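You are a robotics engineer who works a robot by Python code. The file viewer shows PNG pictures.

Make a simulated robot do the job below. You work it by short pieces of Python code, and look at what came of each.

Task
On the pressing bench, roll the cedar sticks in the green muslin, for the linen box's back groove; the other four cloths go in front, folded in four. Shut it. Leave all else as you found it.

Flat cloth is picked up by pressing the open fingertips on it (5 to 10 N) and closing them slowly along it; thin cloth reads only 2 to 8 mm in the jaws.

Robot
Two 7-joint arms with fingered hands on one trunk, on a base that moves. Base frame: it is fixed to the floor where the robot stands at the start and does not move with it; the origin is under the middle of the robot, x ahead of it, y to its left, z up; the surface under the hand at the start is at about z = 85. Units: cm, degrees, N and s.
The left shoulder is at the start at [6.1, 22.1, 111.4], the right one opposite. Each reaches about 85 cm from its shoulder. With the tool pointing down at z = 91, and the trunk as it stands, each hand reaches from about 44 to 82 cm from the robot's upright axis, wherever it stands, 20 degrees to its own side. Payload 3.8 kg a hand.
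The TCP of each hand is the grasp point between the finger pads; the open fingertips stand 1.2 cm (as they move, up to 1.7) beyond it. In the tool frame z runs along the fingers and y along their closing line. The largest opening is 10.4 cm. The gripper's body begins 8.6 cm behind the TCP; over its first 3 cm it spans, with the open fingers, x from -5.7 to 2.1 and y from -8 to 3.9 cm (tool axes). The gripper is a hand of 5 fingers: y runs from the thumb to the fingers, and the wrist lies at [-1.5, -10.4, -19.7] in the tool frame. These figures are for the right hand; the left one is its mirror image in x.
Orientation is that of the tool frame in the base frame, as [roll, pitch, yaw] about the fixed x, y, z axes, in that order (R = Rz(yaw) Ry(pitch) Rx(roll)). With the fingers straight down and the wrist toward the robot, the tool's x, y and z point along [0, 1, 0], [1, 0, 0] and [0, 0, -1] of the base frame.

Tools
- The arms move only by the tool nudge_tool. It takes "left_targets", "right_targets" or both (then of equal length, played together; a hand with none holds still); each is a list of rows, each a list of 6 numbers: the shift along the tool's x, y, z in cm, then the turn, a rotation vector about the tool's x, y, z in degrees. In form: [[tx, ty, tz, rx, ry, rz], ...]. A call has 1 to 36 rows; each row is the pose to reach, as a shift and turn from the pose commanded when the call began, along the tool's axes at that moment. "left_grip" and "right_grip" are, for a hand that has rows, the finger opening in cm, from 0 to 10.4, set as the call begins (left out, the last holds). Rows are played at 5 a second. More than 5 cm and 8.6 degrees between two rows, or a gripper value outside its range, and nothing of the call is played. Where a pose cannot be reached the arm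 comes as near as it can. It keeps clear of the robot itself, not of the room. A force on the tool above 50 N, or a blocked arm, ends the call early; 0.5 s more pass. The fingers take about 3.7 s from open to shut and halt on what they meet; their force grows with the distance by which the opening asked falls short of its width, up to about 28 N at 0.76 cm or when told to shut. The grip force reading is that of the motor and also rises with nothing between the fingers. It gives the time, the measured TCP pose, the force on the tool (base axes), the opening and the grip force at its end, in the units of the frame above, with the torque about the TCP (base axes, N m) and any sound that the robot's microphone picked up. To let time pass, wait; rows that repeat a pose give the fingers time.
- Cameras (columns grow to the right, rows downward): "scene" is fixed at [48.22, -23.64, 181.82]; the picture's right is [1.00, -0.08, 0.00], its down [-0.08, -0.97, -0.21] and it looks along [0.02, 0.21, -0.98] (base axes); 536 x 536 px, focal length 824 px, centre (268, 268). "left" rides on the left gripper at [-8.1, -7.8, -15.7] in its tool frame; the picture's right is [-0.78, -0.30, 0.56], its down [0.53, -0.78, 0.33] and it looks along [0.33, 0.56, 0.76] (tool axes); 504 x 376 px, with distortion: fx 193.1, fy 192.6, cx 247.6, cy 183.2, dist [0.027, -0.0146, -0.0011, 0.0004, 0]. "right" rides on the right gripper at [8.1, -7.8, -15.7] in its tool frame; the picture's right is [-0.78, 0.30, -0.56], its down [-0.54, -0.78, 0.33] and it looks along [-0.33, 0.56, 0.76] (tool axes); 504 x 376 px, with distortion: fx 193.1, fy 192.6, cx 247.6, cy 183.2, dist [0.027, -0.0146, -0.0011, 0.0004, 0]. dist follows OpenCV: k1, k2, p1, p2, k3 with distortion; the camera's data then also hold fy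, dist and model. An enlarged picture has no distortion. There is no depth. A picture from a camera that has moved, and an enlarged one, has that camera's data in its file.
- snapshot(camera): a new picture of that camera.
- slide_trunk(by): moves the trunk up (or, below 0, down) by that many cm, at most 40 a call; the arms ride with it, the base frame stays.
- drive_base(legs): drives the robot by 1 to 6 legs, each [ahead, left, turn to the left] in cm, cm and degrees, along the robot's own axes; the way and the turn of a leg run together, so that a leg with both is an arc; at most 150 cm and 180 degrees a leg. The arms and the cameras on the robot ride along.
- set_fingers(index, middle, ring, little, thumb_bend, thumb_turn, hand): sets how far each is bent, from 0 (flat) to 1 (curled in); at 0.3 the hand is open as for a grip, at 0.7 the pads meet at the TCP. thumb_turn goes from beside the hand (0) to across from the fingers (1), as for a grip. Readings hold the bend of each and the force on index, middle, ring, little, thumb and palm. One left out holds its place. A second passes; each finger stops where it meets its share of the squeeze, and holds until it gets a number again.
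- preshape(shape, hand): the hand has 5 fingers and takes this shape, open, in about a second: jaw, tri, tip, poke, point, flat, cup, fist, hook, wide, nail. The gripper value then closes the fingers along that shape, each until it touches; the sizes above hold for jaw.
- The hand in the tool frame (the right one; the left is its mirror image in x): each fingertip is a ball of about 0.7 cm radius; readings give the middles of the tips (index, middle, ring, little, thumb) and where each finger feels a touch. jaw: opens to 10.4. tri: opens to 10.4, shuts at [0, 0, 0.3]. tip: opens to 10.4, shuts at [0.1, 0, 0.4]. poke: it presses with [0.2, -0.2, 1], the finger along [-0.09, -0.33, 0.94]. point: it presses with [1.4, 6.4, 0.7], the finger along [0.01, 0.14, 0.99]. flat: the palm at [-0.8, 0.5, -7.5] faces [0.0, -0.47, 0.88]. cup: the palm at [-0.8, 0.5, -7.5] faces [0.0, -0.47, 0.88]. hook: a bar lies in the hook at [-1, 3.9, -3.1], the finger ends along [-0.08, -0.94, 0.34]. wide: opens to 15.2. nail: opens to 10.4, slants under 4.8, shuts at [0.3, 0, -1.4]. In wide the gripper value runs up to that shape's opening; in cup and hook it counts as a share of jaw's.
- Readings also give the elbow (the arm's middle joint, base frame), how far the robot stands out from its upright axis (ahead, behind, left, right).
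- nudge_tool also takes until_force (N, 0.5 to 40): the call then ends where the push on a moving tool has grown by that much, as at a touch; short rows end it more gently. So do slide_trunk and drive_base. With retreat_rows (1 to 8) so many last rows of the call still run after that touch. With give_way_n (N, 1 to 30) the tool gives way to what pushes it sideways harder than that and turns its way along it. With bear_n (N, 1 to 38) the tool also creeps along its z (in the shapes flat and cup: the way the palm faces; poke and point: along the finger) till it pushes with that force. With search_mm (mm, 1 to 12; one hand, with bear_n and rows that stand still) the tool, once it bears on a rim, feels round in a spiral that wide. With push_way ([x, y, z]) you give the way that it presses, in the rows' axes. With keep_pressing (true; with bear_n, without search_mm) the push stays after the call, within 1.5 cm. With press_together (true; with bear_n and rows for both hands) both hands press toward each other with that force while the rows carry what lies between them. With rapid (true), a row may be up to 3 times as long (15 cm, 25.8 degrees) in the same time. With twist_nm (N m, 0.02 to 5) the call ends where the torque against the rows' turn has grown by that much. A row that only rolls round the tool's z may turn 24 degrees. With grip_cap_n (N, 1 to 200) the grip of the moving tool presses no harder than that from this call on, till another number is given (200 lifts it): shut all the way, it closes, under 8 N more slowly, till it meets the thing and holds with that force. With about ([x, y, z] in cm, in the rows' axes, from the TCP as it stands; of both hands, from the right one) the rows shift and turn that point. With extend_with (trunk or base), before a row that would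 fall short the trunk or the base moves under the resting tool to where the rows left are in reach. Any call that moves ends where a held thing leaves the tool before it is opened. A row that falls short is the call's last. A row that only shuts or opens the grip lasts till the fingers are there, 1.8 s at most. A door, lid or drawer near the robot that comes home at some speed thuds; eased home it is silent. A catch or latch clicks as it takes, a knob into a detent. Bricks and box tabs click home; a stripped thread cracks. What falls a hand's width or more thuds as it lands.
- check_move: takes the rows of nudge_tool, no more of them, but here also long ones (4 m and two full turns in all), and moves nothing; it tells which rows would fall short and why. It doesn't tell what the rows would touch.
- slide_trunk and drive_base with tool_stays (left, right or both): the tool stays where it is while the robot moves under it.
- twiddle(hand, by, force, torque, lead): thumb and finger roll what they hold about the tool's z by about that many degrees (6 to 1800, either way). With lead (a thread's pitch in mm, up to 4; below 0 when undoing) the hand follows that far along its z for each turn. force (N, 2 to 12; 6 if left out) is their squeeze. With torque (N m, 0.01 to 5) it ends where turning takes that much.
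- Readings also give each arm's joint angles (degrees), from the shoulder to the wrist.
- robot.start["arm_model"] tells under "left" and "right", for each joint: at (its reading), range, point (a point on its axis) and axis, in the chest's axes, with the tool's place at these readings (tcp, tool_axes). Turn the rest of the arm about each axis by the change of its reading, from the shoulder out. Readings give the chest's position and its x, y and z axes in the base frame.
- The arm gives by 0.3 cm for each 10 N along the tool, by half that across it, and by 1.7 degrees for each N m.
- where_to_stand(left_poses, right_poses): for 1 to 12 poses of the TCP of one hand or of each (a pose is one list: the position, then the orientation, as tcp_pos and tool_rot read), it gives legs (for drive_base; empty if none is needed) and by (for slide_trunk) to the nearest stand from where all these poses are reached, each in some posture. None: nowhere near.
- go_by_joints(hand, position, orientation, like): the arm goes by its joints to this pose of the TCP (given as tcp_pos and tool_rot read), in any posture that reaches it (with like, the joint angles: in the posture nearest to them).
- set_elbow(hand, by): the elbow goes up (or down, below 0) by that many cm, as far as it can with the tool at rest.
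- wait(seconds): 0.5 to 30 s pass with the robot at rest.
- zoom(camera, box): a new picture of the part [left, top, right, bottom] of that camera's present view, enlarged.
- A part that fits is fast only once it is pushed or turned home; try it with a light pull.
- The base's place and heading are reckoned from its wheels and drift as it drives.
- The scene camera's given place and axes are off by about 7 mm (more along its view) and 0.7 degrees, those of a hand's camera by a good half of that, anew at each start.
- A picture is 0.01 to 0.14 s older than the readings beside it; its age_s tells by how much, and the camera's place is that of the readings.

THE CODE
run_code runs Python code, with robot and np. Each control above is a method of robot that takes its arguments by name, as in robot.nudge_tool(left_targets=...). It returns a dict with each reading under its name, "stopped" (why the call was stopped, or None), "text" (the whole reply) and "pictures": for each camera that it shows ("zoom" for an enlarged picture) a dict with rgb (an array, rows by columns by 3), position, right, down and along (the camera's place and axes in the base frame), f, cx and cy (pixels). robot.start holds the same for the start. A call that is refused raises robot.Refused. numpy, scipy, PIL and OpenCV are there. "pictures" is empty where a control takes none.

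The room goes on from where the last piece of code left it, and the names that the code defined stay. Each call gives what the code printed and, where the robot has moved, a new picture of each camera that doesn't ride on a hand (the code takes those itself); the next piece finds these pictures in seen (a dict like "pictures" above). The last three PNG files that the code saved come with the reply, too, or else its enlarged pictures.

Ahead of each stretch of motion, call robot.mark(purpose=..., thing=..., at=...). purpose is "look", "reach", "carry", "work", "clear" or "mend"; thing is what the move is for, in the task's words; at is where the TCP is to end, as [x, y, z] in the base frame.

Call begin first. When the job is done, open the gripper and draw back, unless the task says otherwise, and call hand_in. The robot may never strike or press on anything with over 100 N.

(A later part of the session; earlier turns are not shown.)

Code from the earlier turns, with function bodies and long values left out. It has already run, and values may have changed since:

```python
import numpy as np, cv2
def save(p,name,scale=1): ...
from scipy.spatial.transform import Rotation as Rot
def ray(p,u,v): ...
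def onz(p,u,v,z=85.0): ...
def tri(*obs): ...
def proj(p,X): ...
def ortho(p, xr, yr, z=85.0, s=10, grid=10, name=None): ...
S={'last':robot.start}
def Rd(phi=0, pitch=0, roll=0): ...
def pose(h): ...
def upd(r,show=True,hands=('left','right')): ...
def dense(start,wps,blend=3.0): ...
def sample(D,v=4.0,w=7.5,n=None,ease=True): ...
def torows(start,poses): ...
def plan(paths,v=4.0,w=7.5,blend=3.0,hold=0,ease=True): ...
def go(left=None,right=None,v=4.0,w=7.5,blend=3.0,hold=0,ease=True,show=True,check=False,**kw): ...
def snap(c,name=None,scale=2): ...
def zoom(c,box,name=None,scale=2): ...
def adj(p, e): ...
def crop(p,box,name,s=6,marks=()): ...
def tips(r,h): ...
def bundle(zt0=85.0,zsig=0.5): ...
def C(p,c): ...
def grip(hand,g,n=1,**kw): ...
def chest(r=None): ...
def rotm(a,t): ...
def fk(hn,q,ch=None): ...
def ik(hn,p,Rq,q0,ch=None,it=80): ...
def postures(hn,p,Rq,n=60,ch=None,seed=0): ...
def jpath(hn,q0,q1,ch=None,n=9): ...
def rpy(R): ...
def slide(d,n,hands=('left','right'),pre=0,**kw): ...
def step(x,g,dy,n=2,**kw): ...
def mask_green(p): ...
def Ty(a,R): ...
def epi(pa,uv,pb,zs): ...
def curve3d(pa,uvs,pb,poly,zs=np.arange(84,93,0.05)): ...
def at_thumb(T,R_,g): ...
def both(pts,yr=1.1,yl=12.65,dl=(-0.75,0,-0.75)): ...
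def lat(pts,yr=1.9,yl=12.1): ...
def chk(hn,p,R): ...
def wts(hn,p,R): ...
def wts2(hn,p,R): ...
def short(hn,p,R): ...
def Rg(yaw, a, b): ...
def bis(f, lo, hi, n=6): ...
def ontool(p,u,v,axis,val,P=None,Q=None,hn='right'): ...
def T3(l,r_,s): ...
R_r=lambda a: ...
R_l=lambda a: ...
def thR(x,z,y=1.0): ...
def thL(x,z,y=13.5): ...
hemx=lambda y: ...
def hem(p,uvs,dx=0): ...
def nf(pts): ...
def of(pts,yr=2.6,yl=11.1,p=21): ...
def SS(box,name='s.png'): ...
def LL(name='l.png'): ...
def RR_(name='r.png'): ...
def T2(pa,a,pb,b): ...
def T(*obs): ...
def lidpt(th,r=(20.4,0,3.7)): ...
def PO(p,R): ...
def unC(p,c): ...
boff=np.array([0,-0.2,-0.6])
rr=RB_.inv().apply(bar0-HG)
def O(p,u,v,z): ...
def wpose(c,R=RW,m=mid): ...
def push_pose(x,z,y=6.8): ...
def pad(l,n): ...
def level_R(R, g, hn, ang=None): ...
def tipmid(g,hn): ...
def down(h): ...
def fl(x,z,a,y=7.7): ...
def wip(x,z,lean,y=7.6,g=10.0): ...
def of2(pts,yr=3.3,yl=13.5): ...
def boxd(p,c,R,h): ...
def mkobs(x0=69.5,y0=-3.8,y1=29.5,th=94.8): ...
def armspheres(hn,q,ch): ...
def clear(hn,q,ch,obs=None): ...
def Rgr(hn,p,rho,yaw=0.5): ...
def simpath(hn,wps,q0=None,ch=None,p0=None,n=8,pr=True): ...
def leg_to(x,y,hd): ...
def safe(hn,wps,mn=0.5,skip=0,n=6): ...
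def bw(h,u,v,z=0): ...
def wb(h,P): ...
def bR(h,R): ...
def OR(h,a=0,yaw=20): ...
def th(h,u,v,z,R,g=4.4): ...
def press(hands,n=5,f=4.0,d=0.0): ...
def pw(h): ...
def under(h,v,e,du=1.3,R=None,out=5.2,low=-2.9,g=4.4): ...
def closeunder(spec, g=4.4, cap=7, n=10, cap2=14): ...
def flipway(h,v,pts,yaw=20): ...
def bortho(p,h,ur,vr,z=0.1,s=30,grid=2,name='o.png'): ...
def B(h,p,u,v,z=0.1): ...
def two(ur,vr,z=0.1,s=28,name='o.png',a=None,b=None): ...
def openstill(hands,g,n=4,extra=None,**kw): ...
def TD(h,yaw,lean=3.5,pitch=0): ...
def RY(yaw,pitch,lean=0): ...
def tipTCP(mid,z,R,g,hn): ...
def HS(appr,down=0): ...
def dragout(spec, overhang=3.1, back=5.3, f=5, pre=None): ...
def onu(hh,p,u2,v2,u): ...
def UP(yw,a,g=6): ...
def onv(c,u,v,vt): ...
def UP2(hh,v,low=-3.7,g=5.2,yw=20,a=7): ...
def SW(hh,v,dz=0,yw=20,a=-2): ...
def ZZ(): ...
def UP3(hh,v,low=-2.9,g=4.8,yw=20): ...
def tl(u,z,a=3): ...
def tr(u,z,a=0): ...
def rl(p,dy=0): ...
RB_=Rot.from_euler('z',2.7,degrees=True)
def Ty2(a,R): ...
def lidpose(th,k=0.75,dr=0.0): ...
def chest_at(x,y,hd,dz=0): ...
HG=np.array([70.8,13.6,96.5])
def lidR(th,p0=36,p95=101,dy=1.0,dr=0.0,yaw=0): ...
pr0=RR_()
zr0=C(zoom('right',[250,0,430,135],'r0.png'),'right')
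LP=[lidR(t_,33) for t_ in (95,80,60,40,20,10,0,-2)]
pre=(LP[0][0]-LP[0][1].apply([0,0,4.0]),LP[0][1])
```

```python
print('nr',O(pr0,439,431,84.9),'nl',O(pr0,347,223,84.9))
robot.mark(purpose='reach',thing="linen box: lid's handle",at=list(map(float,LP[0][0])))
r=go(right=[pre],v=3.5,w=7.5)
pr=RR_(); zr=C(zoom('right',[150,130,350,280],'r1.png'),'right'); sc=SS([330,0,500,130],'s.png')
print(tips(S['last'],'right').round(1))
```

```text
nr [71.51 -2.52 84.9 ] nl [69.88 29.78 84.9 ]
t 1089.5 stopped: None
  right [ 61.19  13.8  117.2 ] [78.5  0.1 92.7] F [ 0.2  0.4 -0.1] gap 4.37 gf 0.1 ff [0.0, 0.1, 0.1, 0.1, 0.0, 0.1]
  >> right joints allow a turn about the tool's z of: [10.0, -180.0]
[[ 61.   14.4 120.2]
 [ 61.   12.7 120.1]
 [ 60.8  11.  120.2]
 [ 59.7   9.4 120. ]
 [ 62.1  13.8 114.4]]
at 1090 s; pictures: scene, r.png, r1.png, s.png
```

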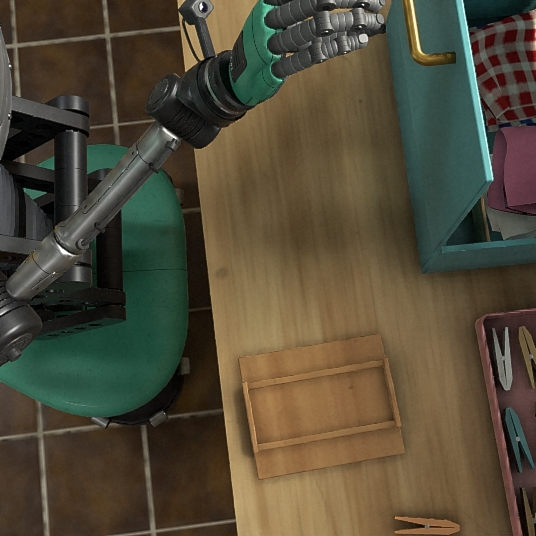

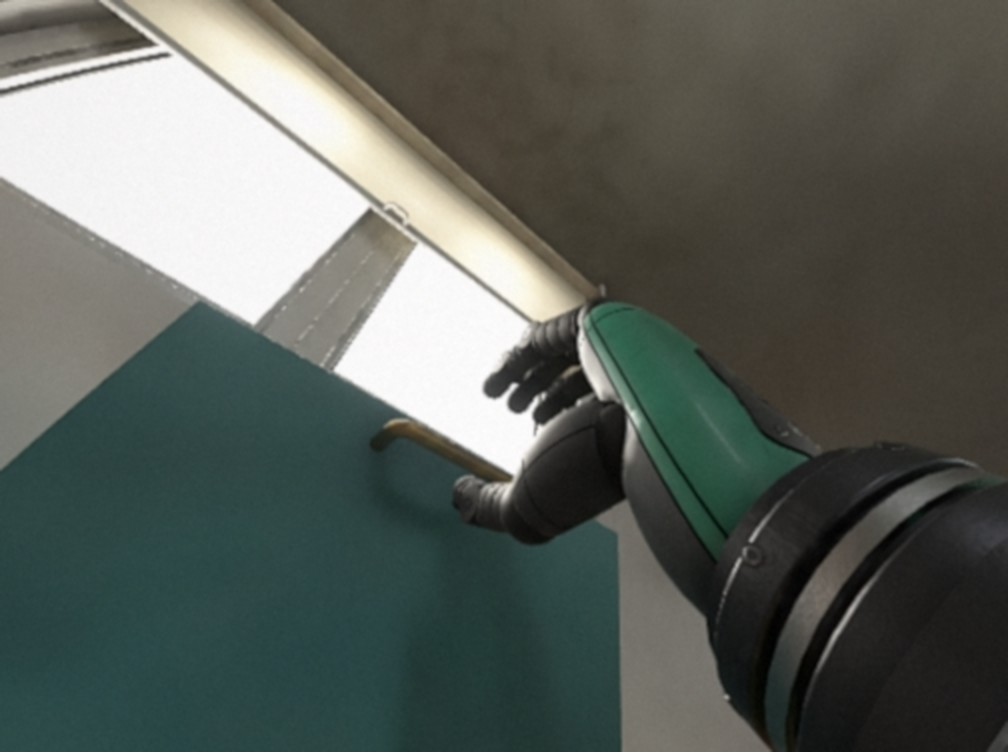

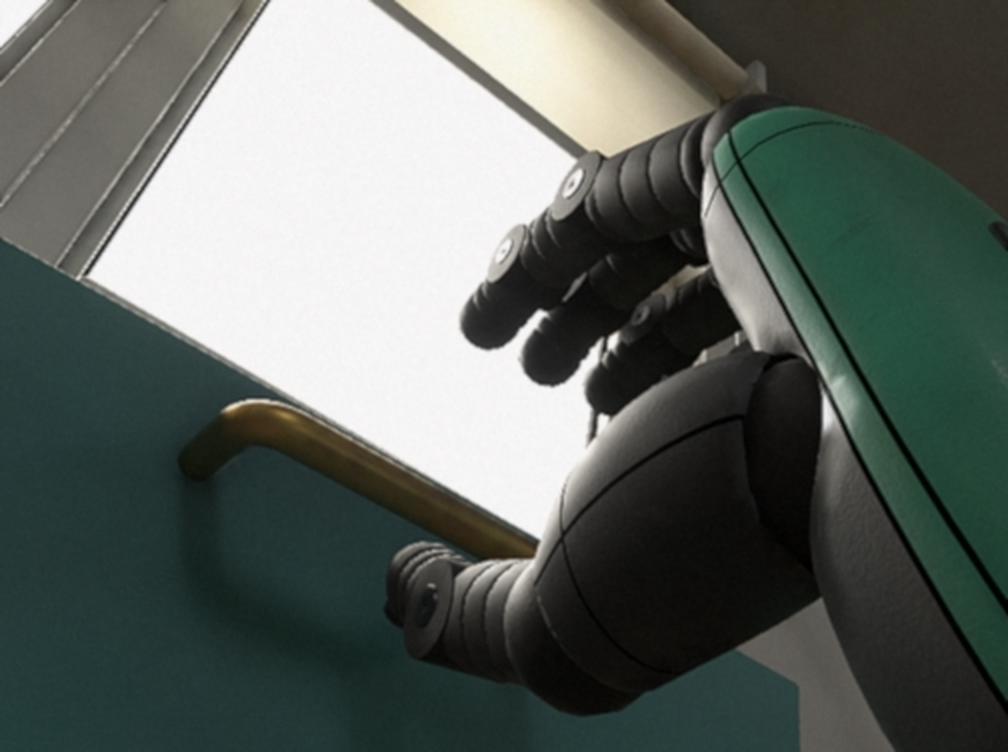

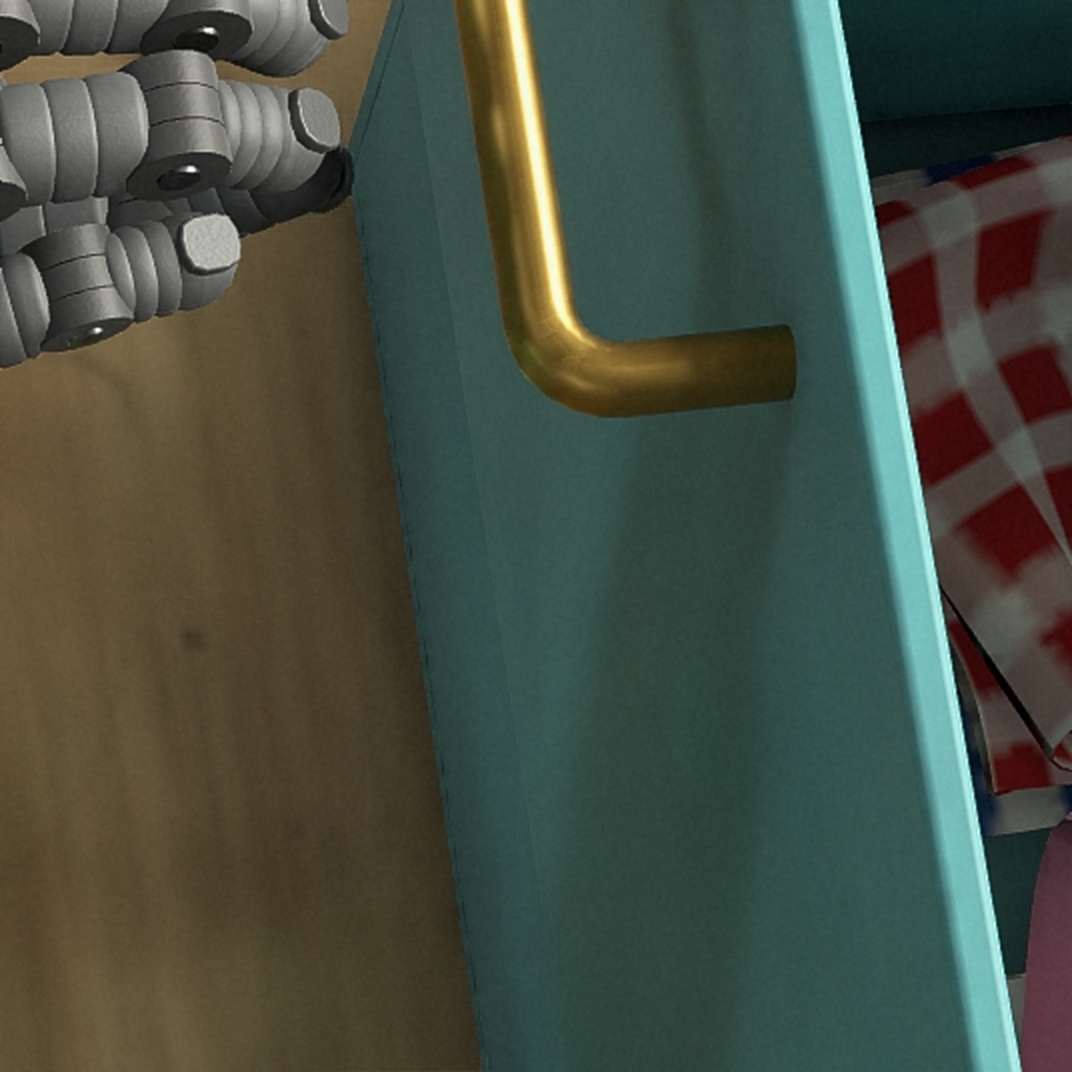

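```python
tp=tips(S['last'],'right')
offs=[tp[2]-O(sc,292,158,tp[2][2]),tp[3]-O(sc,192,265,tp[3][2]),tp[1]-O(sc,290,28,tp[1][2])]
print(np.round(offs,2)); off=np.mean(offs,0)
# plane of the bar from the right camera
o1,d1=ray(zr,300/2,441/2); _,d2=ray(zr,500/2,547/2); nrm=np.cross(d1,d2)
for uv in ((490,5),(538,300)):
    o,d=ray(sc,uv[0]/2,uv[1]/2); o=o+off; t=(o1-o)@nrm/(d@nrm); print('bar',(o+d*t).round(2))
for x in (64.5,65,65.5):
    o,d=ray(zr,262/2,420/2); print('left bend',(o+d*(x-o[0])/d[0]).round(2))
print('post foot scene',O(sc,790,362,117.6)+off, 'lid top edge',O(sc,830,30,119.8)+off,O(sc,990,1040,119.8)+off)
print('planned bar',HG+RB_.apply(Rot.from_euler('y',-95,degrees=True).apply(rr)))
print(T((zr0,878,100),(pr,617,533)))
```

```text
[[ 0.29  1.05 -0.  ]
 [ 0.55  0.76 -0.  ]
 [ 0.29  0.89 -0.  ]]
bar [ 64.42  14.42 117.45]
bar [ 64.53   9.97 117.51]
left bend [ 64.5   17.25 117.52]
left bend [ 65.    17.14 117.83]
left bend [ 65.5   17.03 118.14]
post foot scene [ 67.78   8.79 117.6 ] lid top edge [ 68.26  12.38 119.8 ] [ 68.42  -1.67 119.8 ]
planned bar [ 65.43  12.98 117.35]
(array([ 68.66,  -3.08, 120.13]), [0.47, 0.47])
at 1090 s; pictures: none, as the robot has not moved
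```

```python
HG=np.array([69.87,13.85,96.63])
P_,R_=lidR(95,33,dy=0.6); print(P_)
r=go(right=[(P_,R_)],v=1.2,right_grip=3.0,until_force=4)
if not r['stopped']:
    r=upd(robot.nudge_tool(right_targets=[[0]*6]*2,right_grip=0,grip_cap_n=15),True,('right',))
    if r['right_finger_gap']>1.2: r=upd(robot.nudge_tool(right_targets=[[0]*6],right_grip=0),True,('right',))
print(tips(S['last'],'right').round(1),S['last'].get('right_touch'))
zr=C(zoom('right',[150,130,350,280],'r1.png'),'right'); sc=SS([330,0,500,130],'s.png')
```

```text
[ 65.03  13.85 117.79]
t 1091.6 stopped: None
  right [ 65.08  13.86 117.84] [78.9  0.  92.7] F [0.1 0.4 0.2] gap 3.02 gf 0.0 ff [0.1, 0.1, 0.0, 0.0, 0.0, 0.0]
  >> right joints allow a turn about the tool's z of: [30.0, -220.0]
t 1093.9 stopped: None
  right [ 65.21  13.86 117.79] [79.   0.3 92.4] F [2.7 0.4 0. ] gap 0.0 gf 15.3 ff [7.2, 1.6, 2.7, 5.7, 15.6, 0.0]
  >> right joints allow a turn about the tool's z of: [30.0, -220.0]
[[ 65.5  14.4 118.1]
 [ 65.4  12.8 118.1]
 [ 65.3  11.  118.2]
 [ 64.2   9.5 118.1]
 [ 65.7  13.8 116.9]] [[0.52, 0.14, -0.39], [-1.12, 0.0, -0.29], [-2.77, 0.09, -0.27], [-4.19, 0.29, -0.93], [-0.03, -0.66, -0.38]]
at 1094 s; pictures: scene, r1.png, s.png
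```

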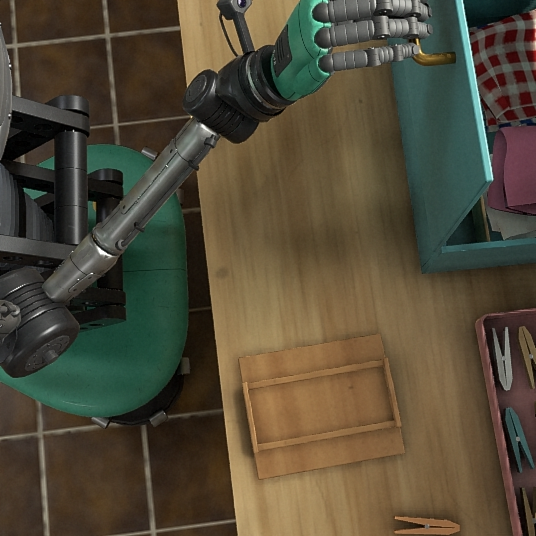

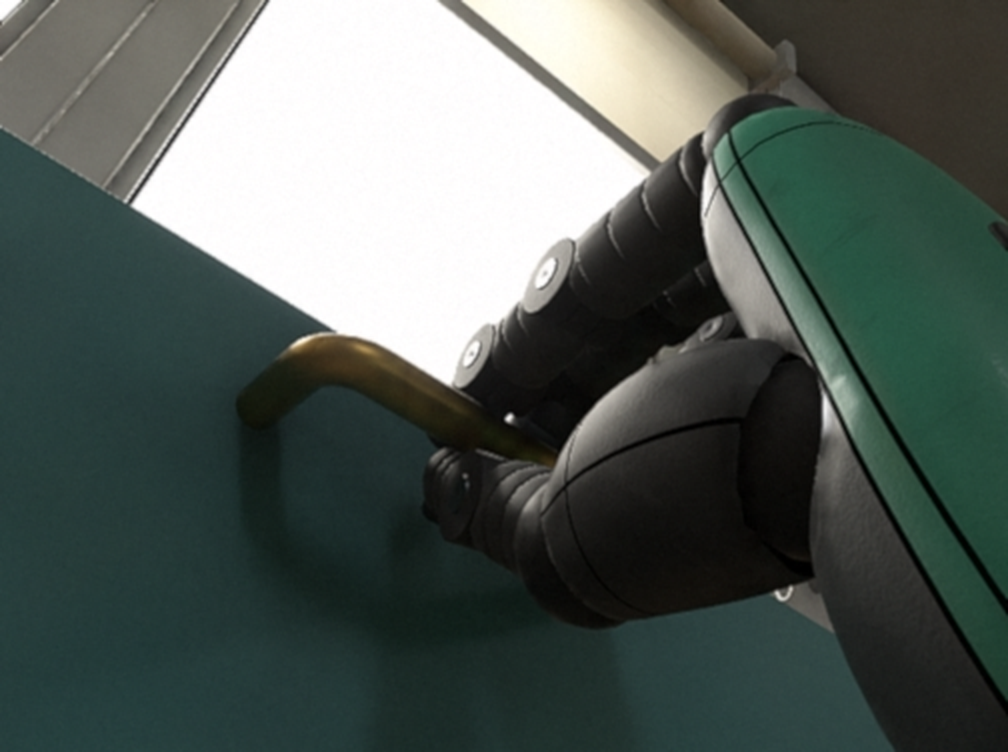

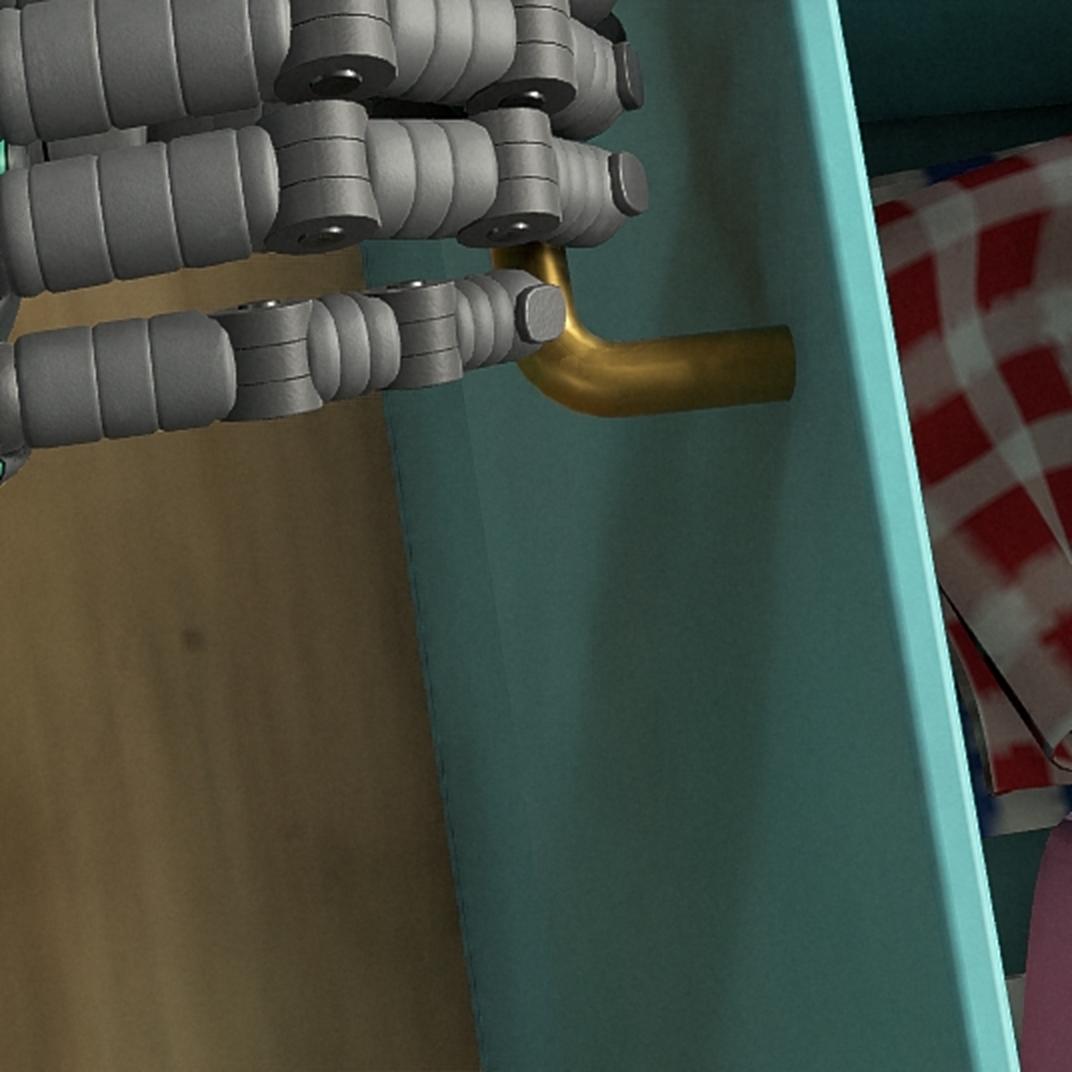

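```python
def arcrows(a,b,n,ease_in=True,ease_out=True):
    s=np.linspace(0,1,n+1)[1:]
    if ease_in and ease_out: s=0.6*s+0.4*(0.5-0.5*np.cos(np.pi*s))
    return [lidR(a+(b-a)*t,33,dy=0.6) for t in s]
robot.mark(purpose='work',thing='linen box: shut the lid',at=list(map(float,lidR(0,33,dy=0.6)[0])))
rows=arcrows(95,48,14)
r=robot.check_move(right_targets=torows(pose('right'),rows+arcrows(48,-2,14))); print(r['text'])
if 'short' not in r['text']:
    r=upd(robot.nudge_tool(right_targets=torows(pose('right'),rows)),True,('right',))
    print(r.get('right_touch'),r['right_wrist_torque'])
    pr=RR_()
```

```text
every row is in reach
right fingertips at the last pose, as now bent (base frame): [[91.9, 15.9, 98.8], [91.9, 14.3, 99.0], [92.0, 12.6, 99.2], [91.5, 11.0, 100.3], [90.9, 15.3, 98.3]]
t 1097.2 stopped: None
  right [ 81.86  14.72 114.75] [113.   -0.4  92.9] F [-0.4 -0.8 -2.7] gap 0.03 gf 14.7 ff [0.1, 0.0, 0.0, 1.6, 3.6, 0.1]
  >> right joints allow a turn about the tool's z of: [40.0, -30.0]
[None, None, None, [-4.42, 0.18, -1.64], [0.06, -0.86, -1.93]] [-0.1, -0.06, 0.05]
at 1097 s; pictures: scene, r.png
```

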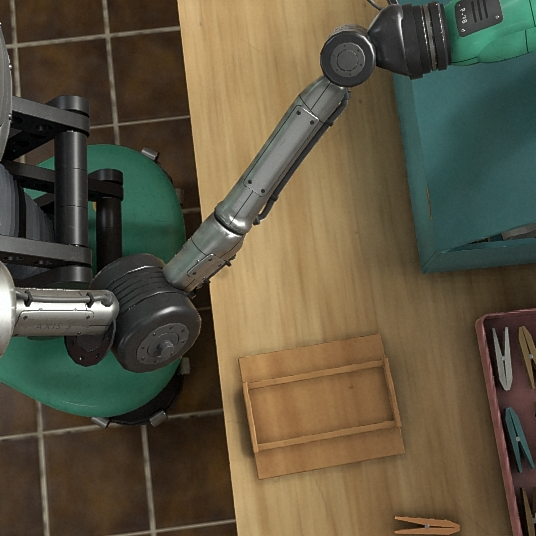

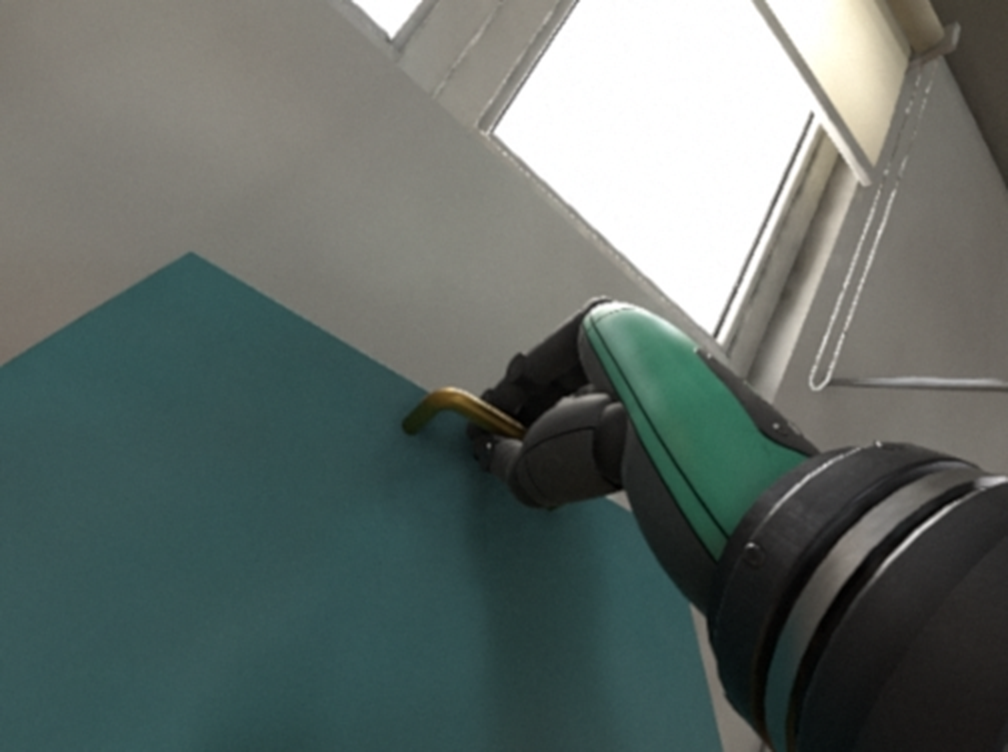

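```python
rows=arcrows(48,7,13)
r=upd(robot.nudge_tool(right_targets=torows(pose('right'),rows)),True,('right',))
print(r.get('right_touch'),r['right_wrist_torque'])
pr=RR_(); zr=C(zoom('right',[150,130,350,280],'r1.png'),'right'); sc=SS([380,0,536,280],'s.png')
```

```text
t 1100.2 stopped: None
  right [ 91.08  15.14 102.44] [141.8   0.   93. ] F [-1.3  0.9 -1.4] gap 0.03 gf 15.5 ff [0.0, 0.0, 0.1, 1.3, 3.1, 0.0]
  >> right joints allow a turn about the tool's z of: [50.0, 0.0]
[None, None, None, [-4.39, 0.2, -1.77], [0.02, -0.74, -1.91]] [-0.09, 0.02, 0.03]
at 1100 s; pictures: scene, r.png, r1.png, s.png
```

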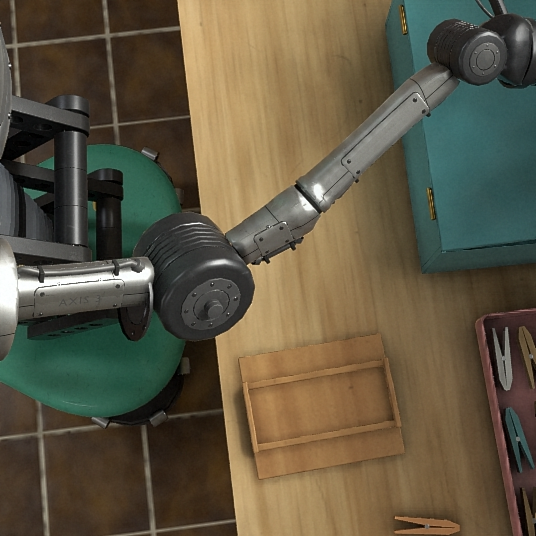

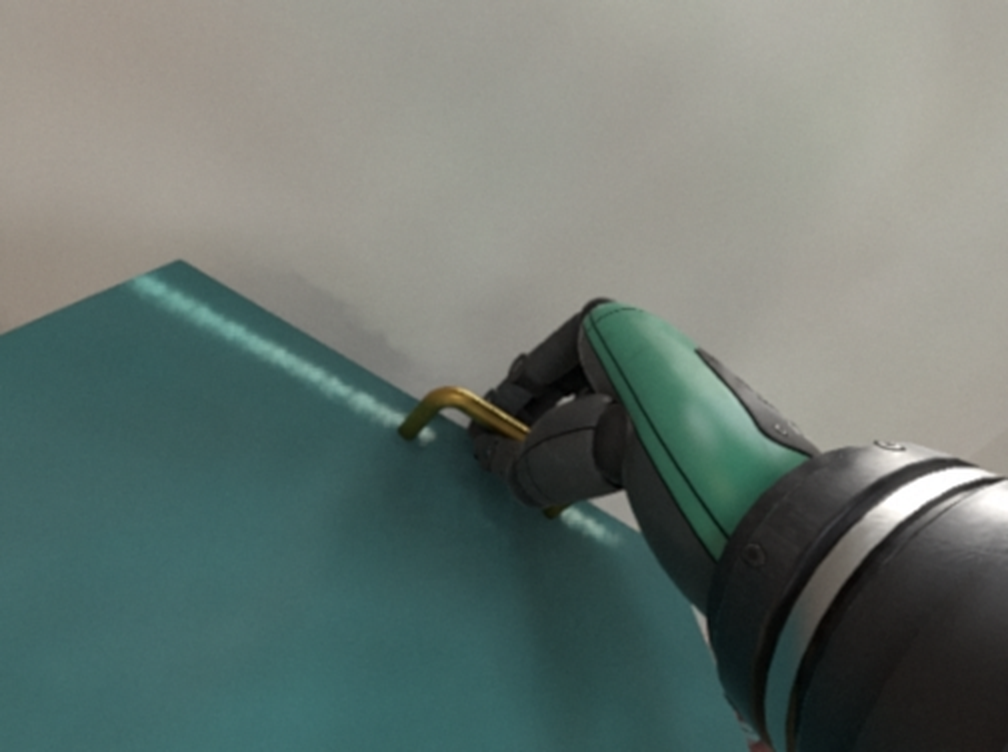

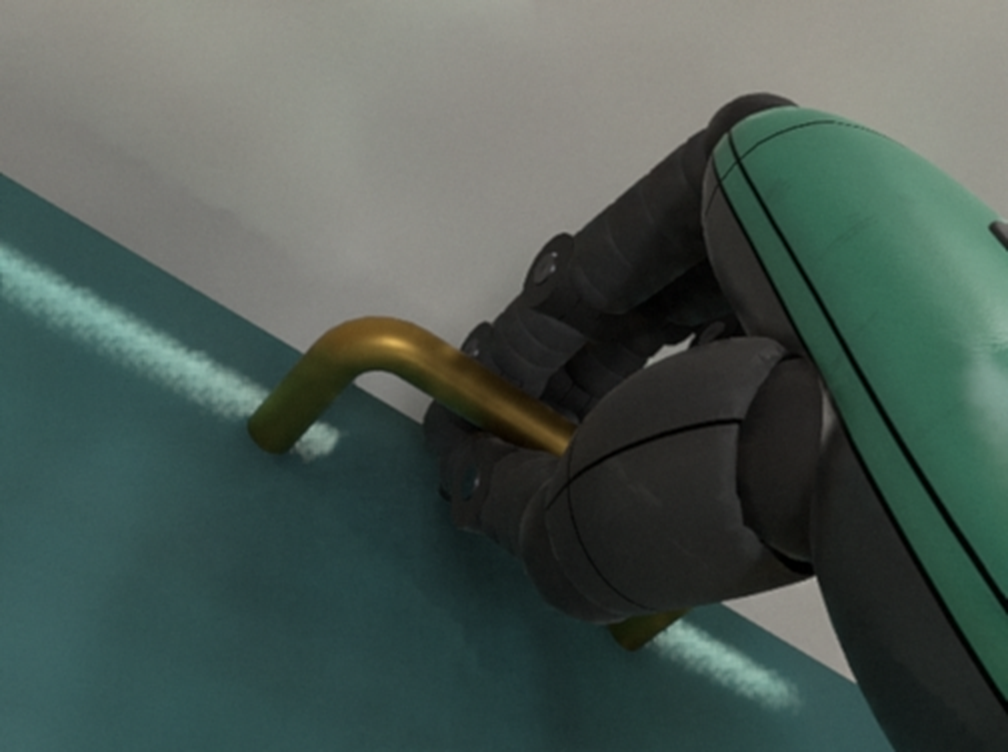

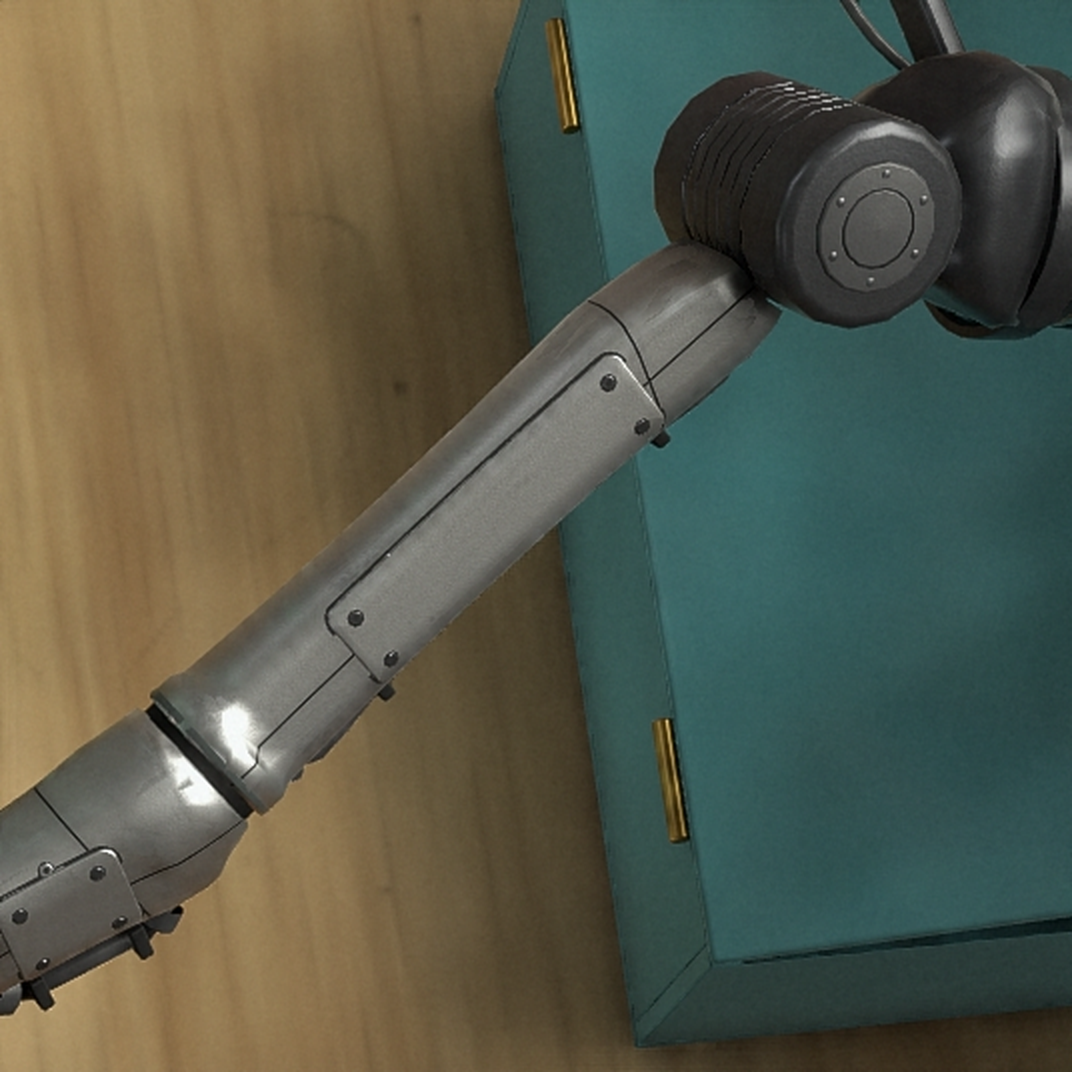

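```python
rows=[lidR(t_,33,dy=0.6) for t_ in np.r_[np.linspace(5.6,0,5),np.linspace(-0.7,-6,9)]]
r=robot.check_move(right_targets=torows(pose('right'),rows)); print(r['text'])
r=upd(robot.nudge_tool(right_targets=torows(pose('right'),rows),until_force=3.5),True,('right',))
print(r.get('right_touch'),r['right_wrist_torque'],tips(r,'right').round(1))
pr=RR_(); zr=C(zoom('right',[150,130,350,280],'r1.png'),'right'); sc=SS([410,190,536,290],'s.png')
```

```text
every row is in reach
right fingertips at the last pose, as now bent (base frame): [[92.2, 15.6, 97.4], [92.2, 14.0, 97.5], [92.0, 12.3, 97.6], [91.8, 10.8, 98.8], [91.4, 15.0, 97.2]]
t 1102.4 stopped: stopped in row 8 (right hand): the force on the tool changed by as much as was asked; the commanded pose now lies on the row's line, as far along as the tool got
  right [91.57 15.08 99.6 ] [148.    0.3  92.6] F [ 1.8  1.3 -1.2] gap 0.03 gf 15.1 ff [0.1, 0.1, 0.0, 2.6, 1.3, 0.0]
  >> right joints allow a turn about the tool's z of: [30.0, 0.0]
  >> stopped in row 8 (right hand): the force on the tool changed by as much as was asked; the commanded pose now lies on the row's line, as far along as the tool got
[None, None, None, [-4.26, 0.17, -1.57], [-0.06, -0.59, -1.88]] [-0.09, 0.02, 0.07] [[ 91.9  15.6  99.5]
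 [ 92.   14.   99.6]
 [ 91.7  12.2  99.7]
 [ 91.6  10.9 101. ]
 [ 91.3  14.9  99.3]]
at 1102 s; pictures: scene, r.png, r1.png, s.png
```

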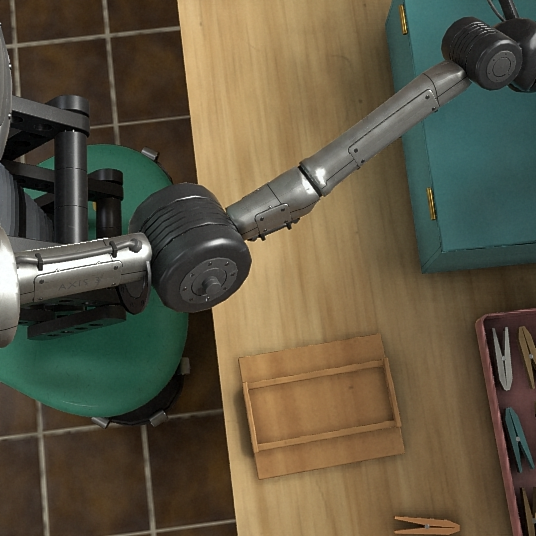

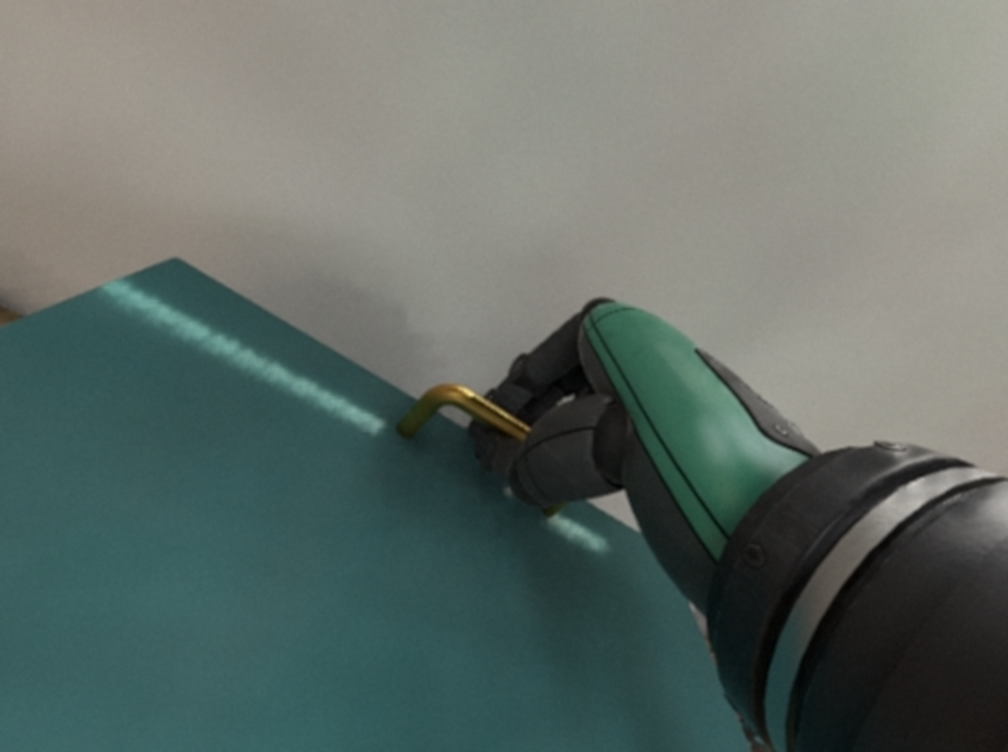

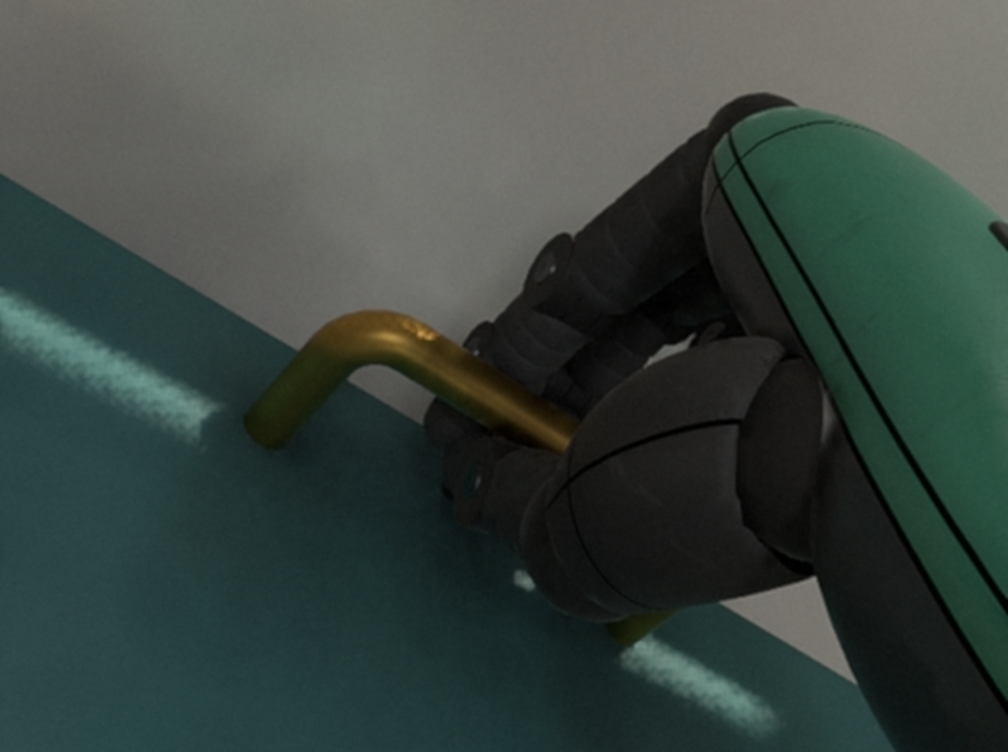

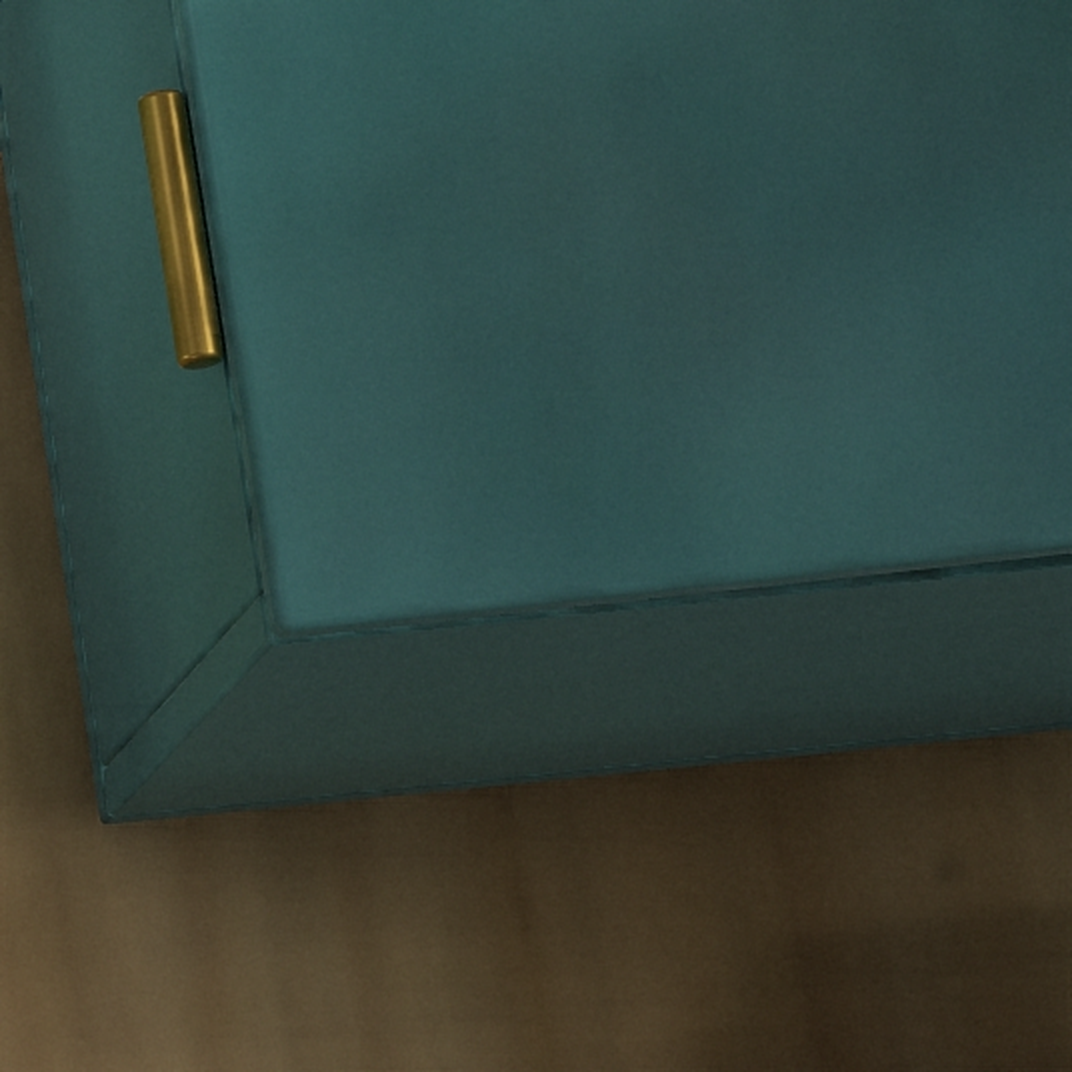

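```python
P,Q=pose('right')
rows=[(P+np.array([0.15*min(1,i/2),0.03,-0.25*i]),Q) for i in range(1,9)]
r=upd(robot.nudge_tool(right_targets=torows((P,Q),rows),until_force=3.5),True,('right',))
print(r.get('right_touch'),r['right_wrist_torque'],tips(r,'right').round(1))
pr=RR_(); zr=C(zoom('right',[150,130,350,280],'r1.png'),'right'); sc=SS([410,190,536,290],'s.png')
```

```text
t 1104.5 stopped: stopped in row 8 (right hand): the force on the tool changed by as much as was asked; the commanded pose now lies on the row's line, as far along as the tool got
  right [91.74 15.1  98.28] [148.    0.3  92.5] F [ 2.3  0.4 -0.4] gap 0.0 gf 15.5 ff [0.1, 0.0, 0.0, 2.1, 0.3, 0.2]
  >> right joints allow a turn about the tool's z of: [30.0, 0.0]
  >> stopped in row 8 (right hand): the force on the tool changed by as much as was asked; the commanded pose now lies on the row's line, as far along as the tool got
[None, None, None, [-4.37, 0.36, -1.86], None] [-0.05, 0.08, 0.05] [[92.2 15.7 98.2]
 [92.2 14.1 98.3]
 [91.9 12.2 98.4]
 [91.8 10.9 99.7]
 [91.5 15.  98. ]]
at 1105 s; pictures: scene, r.png, r1.png, s.png
```

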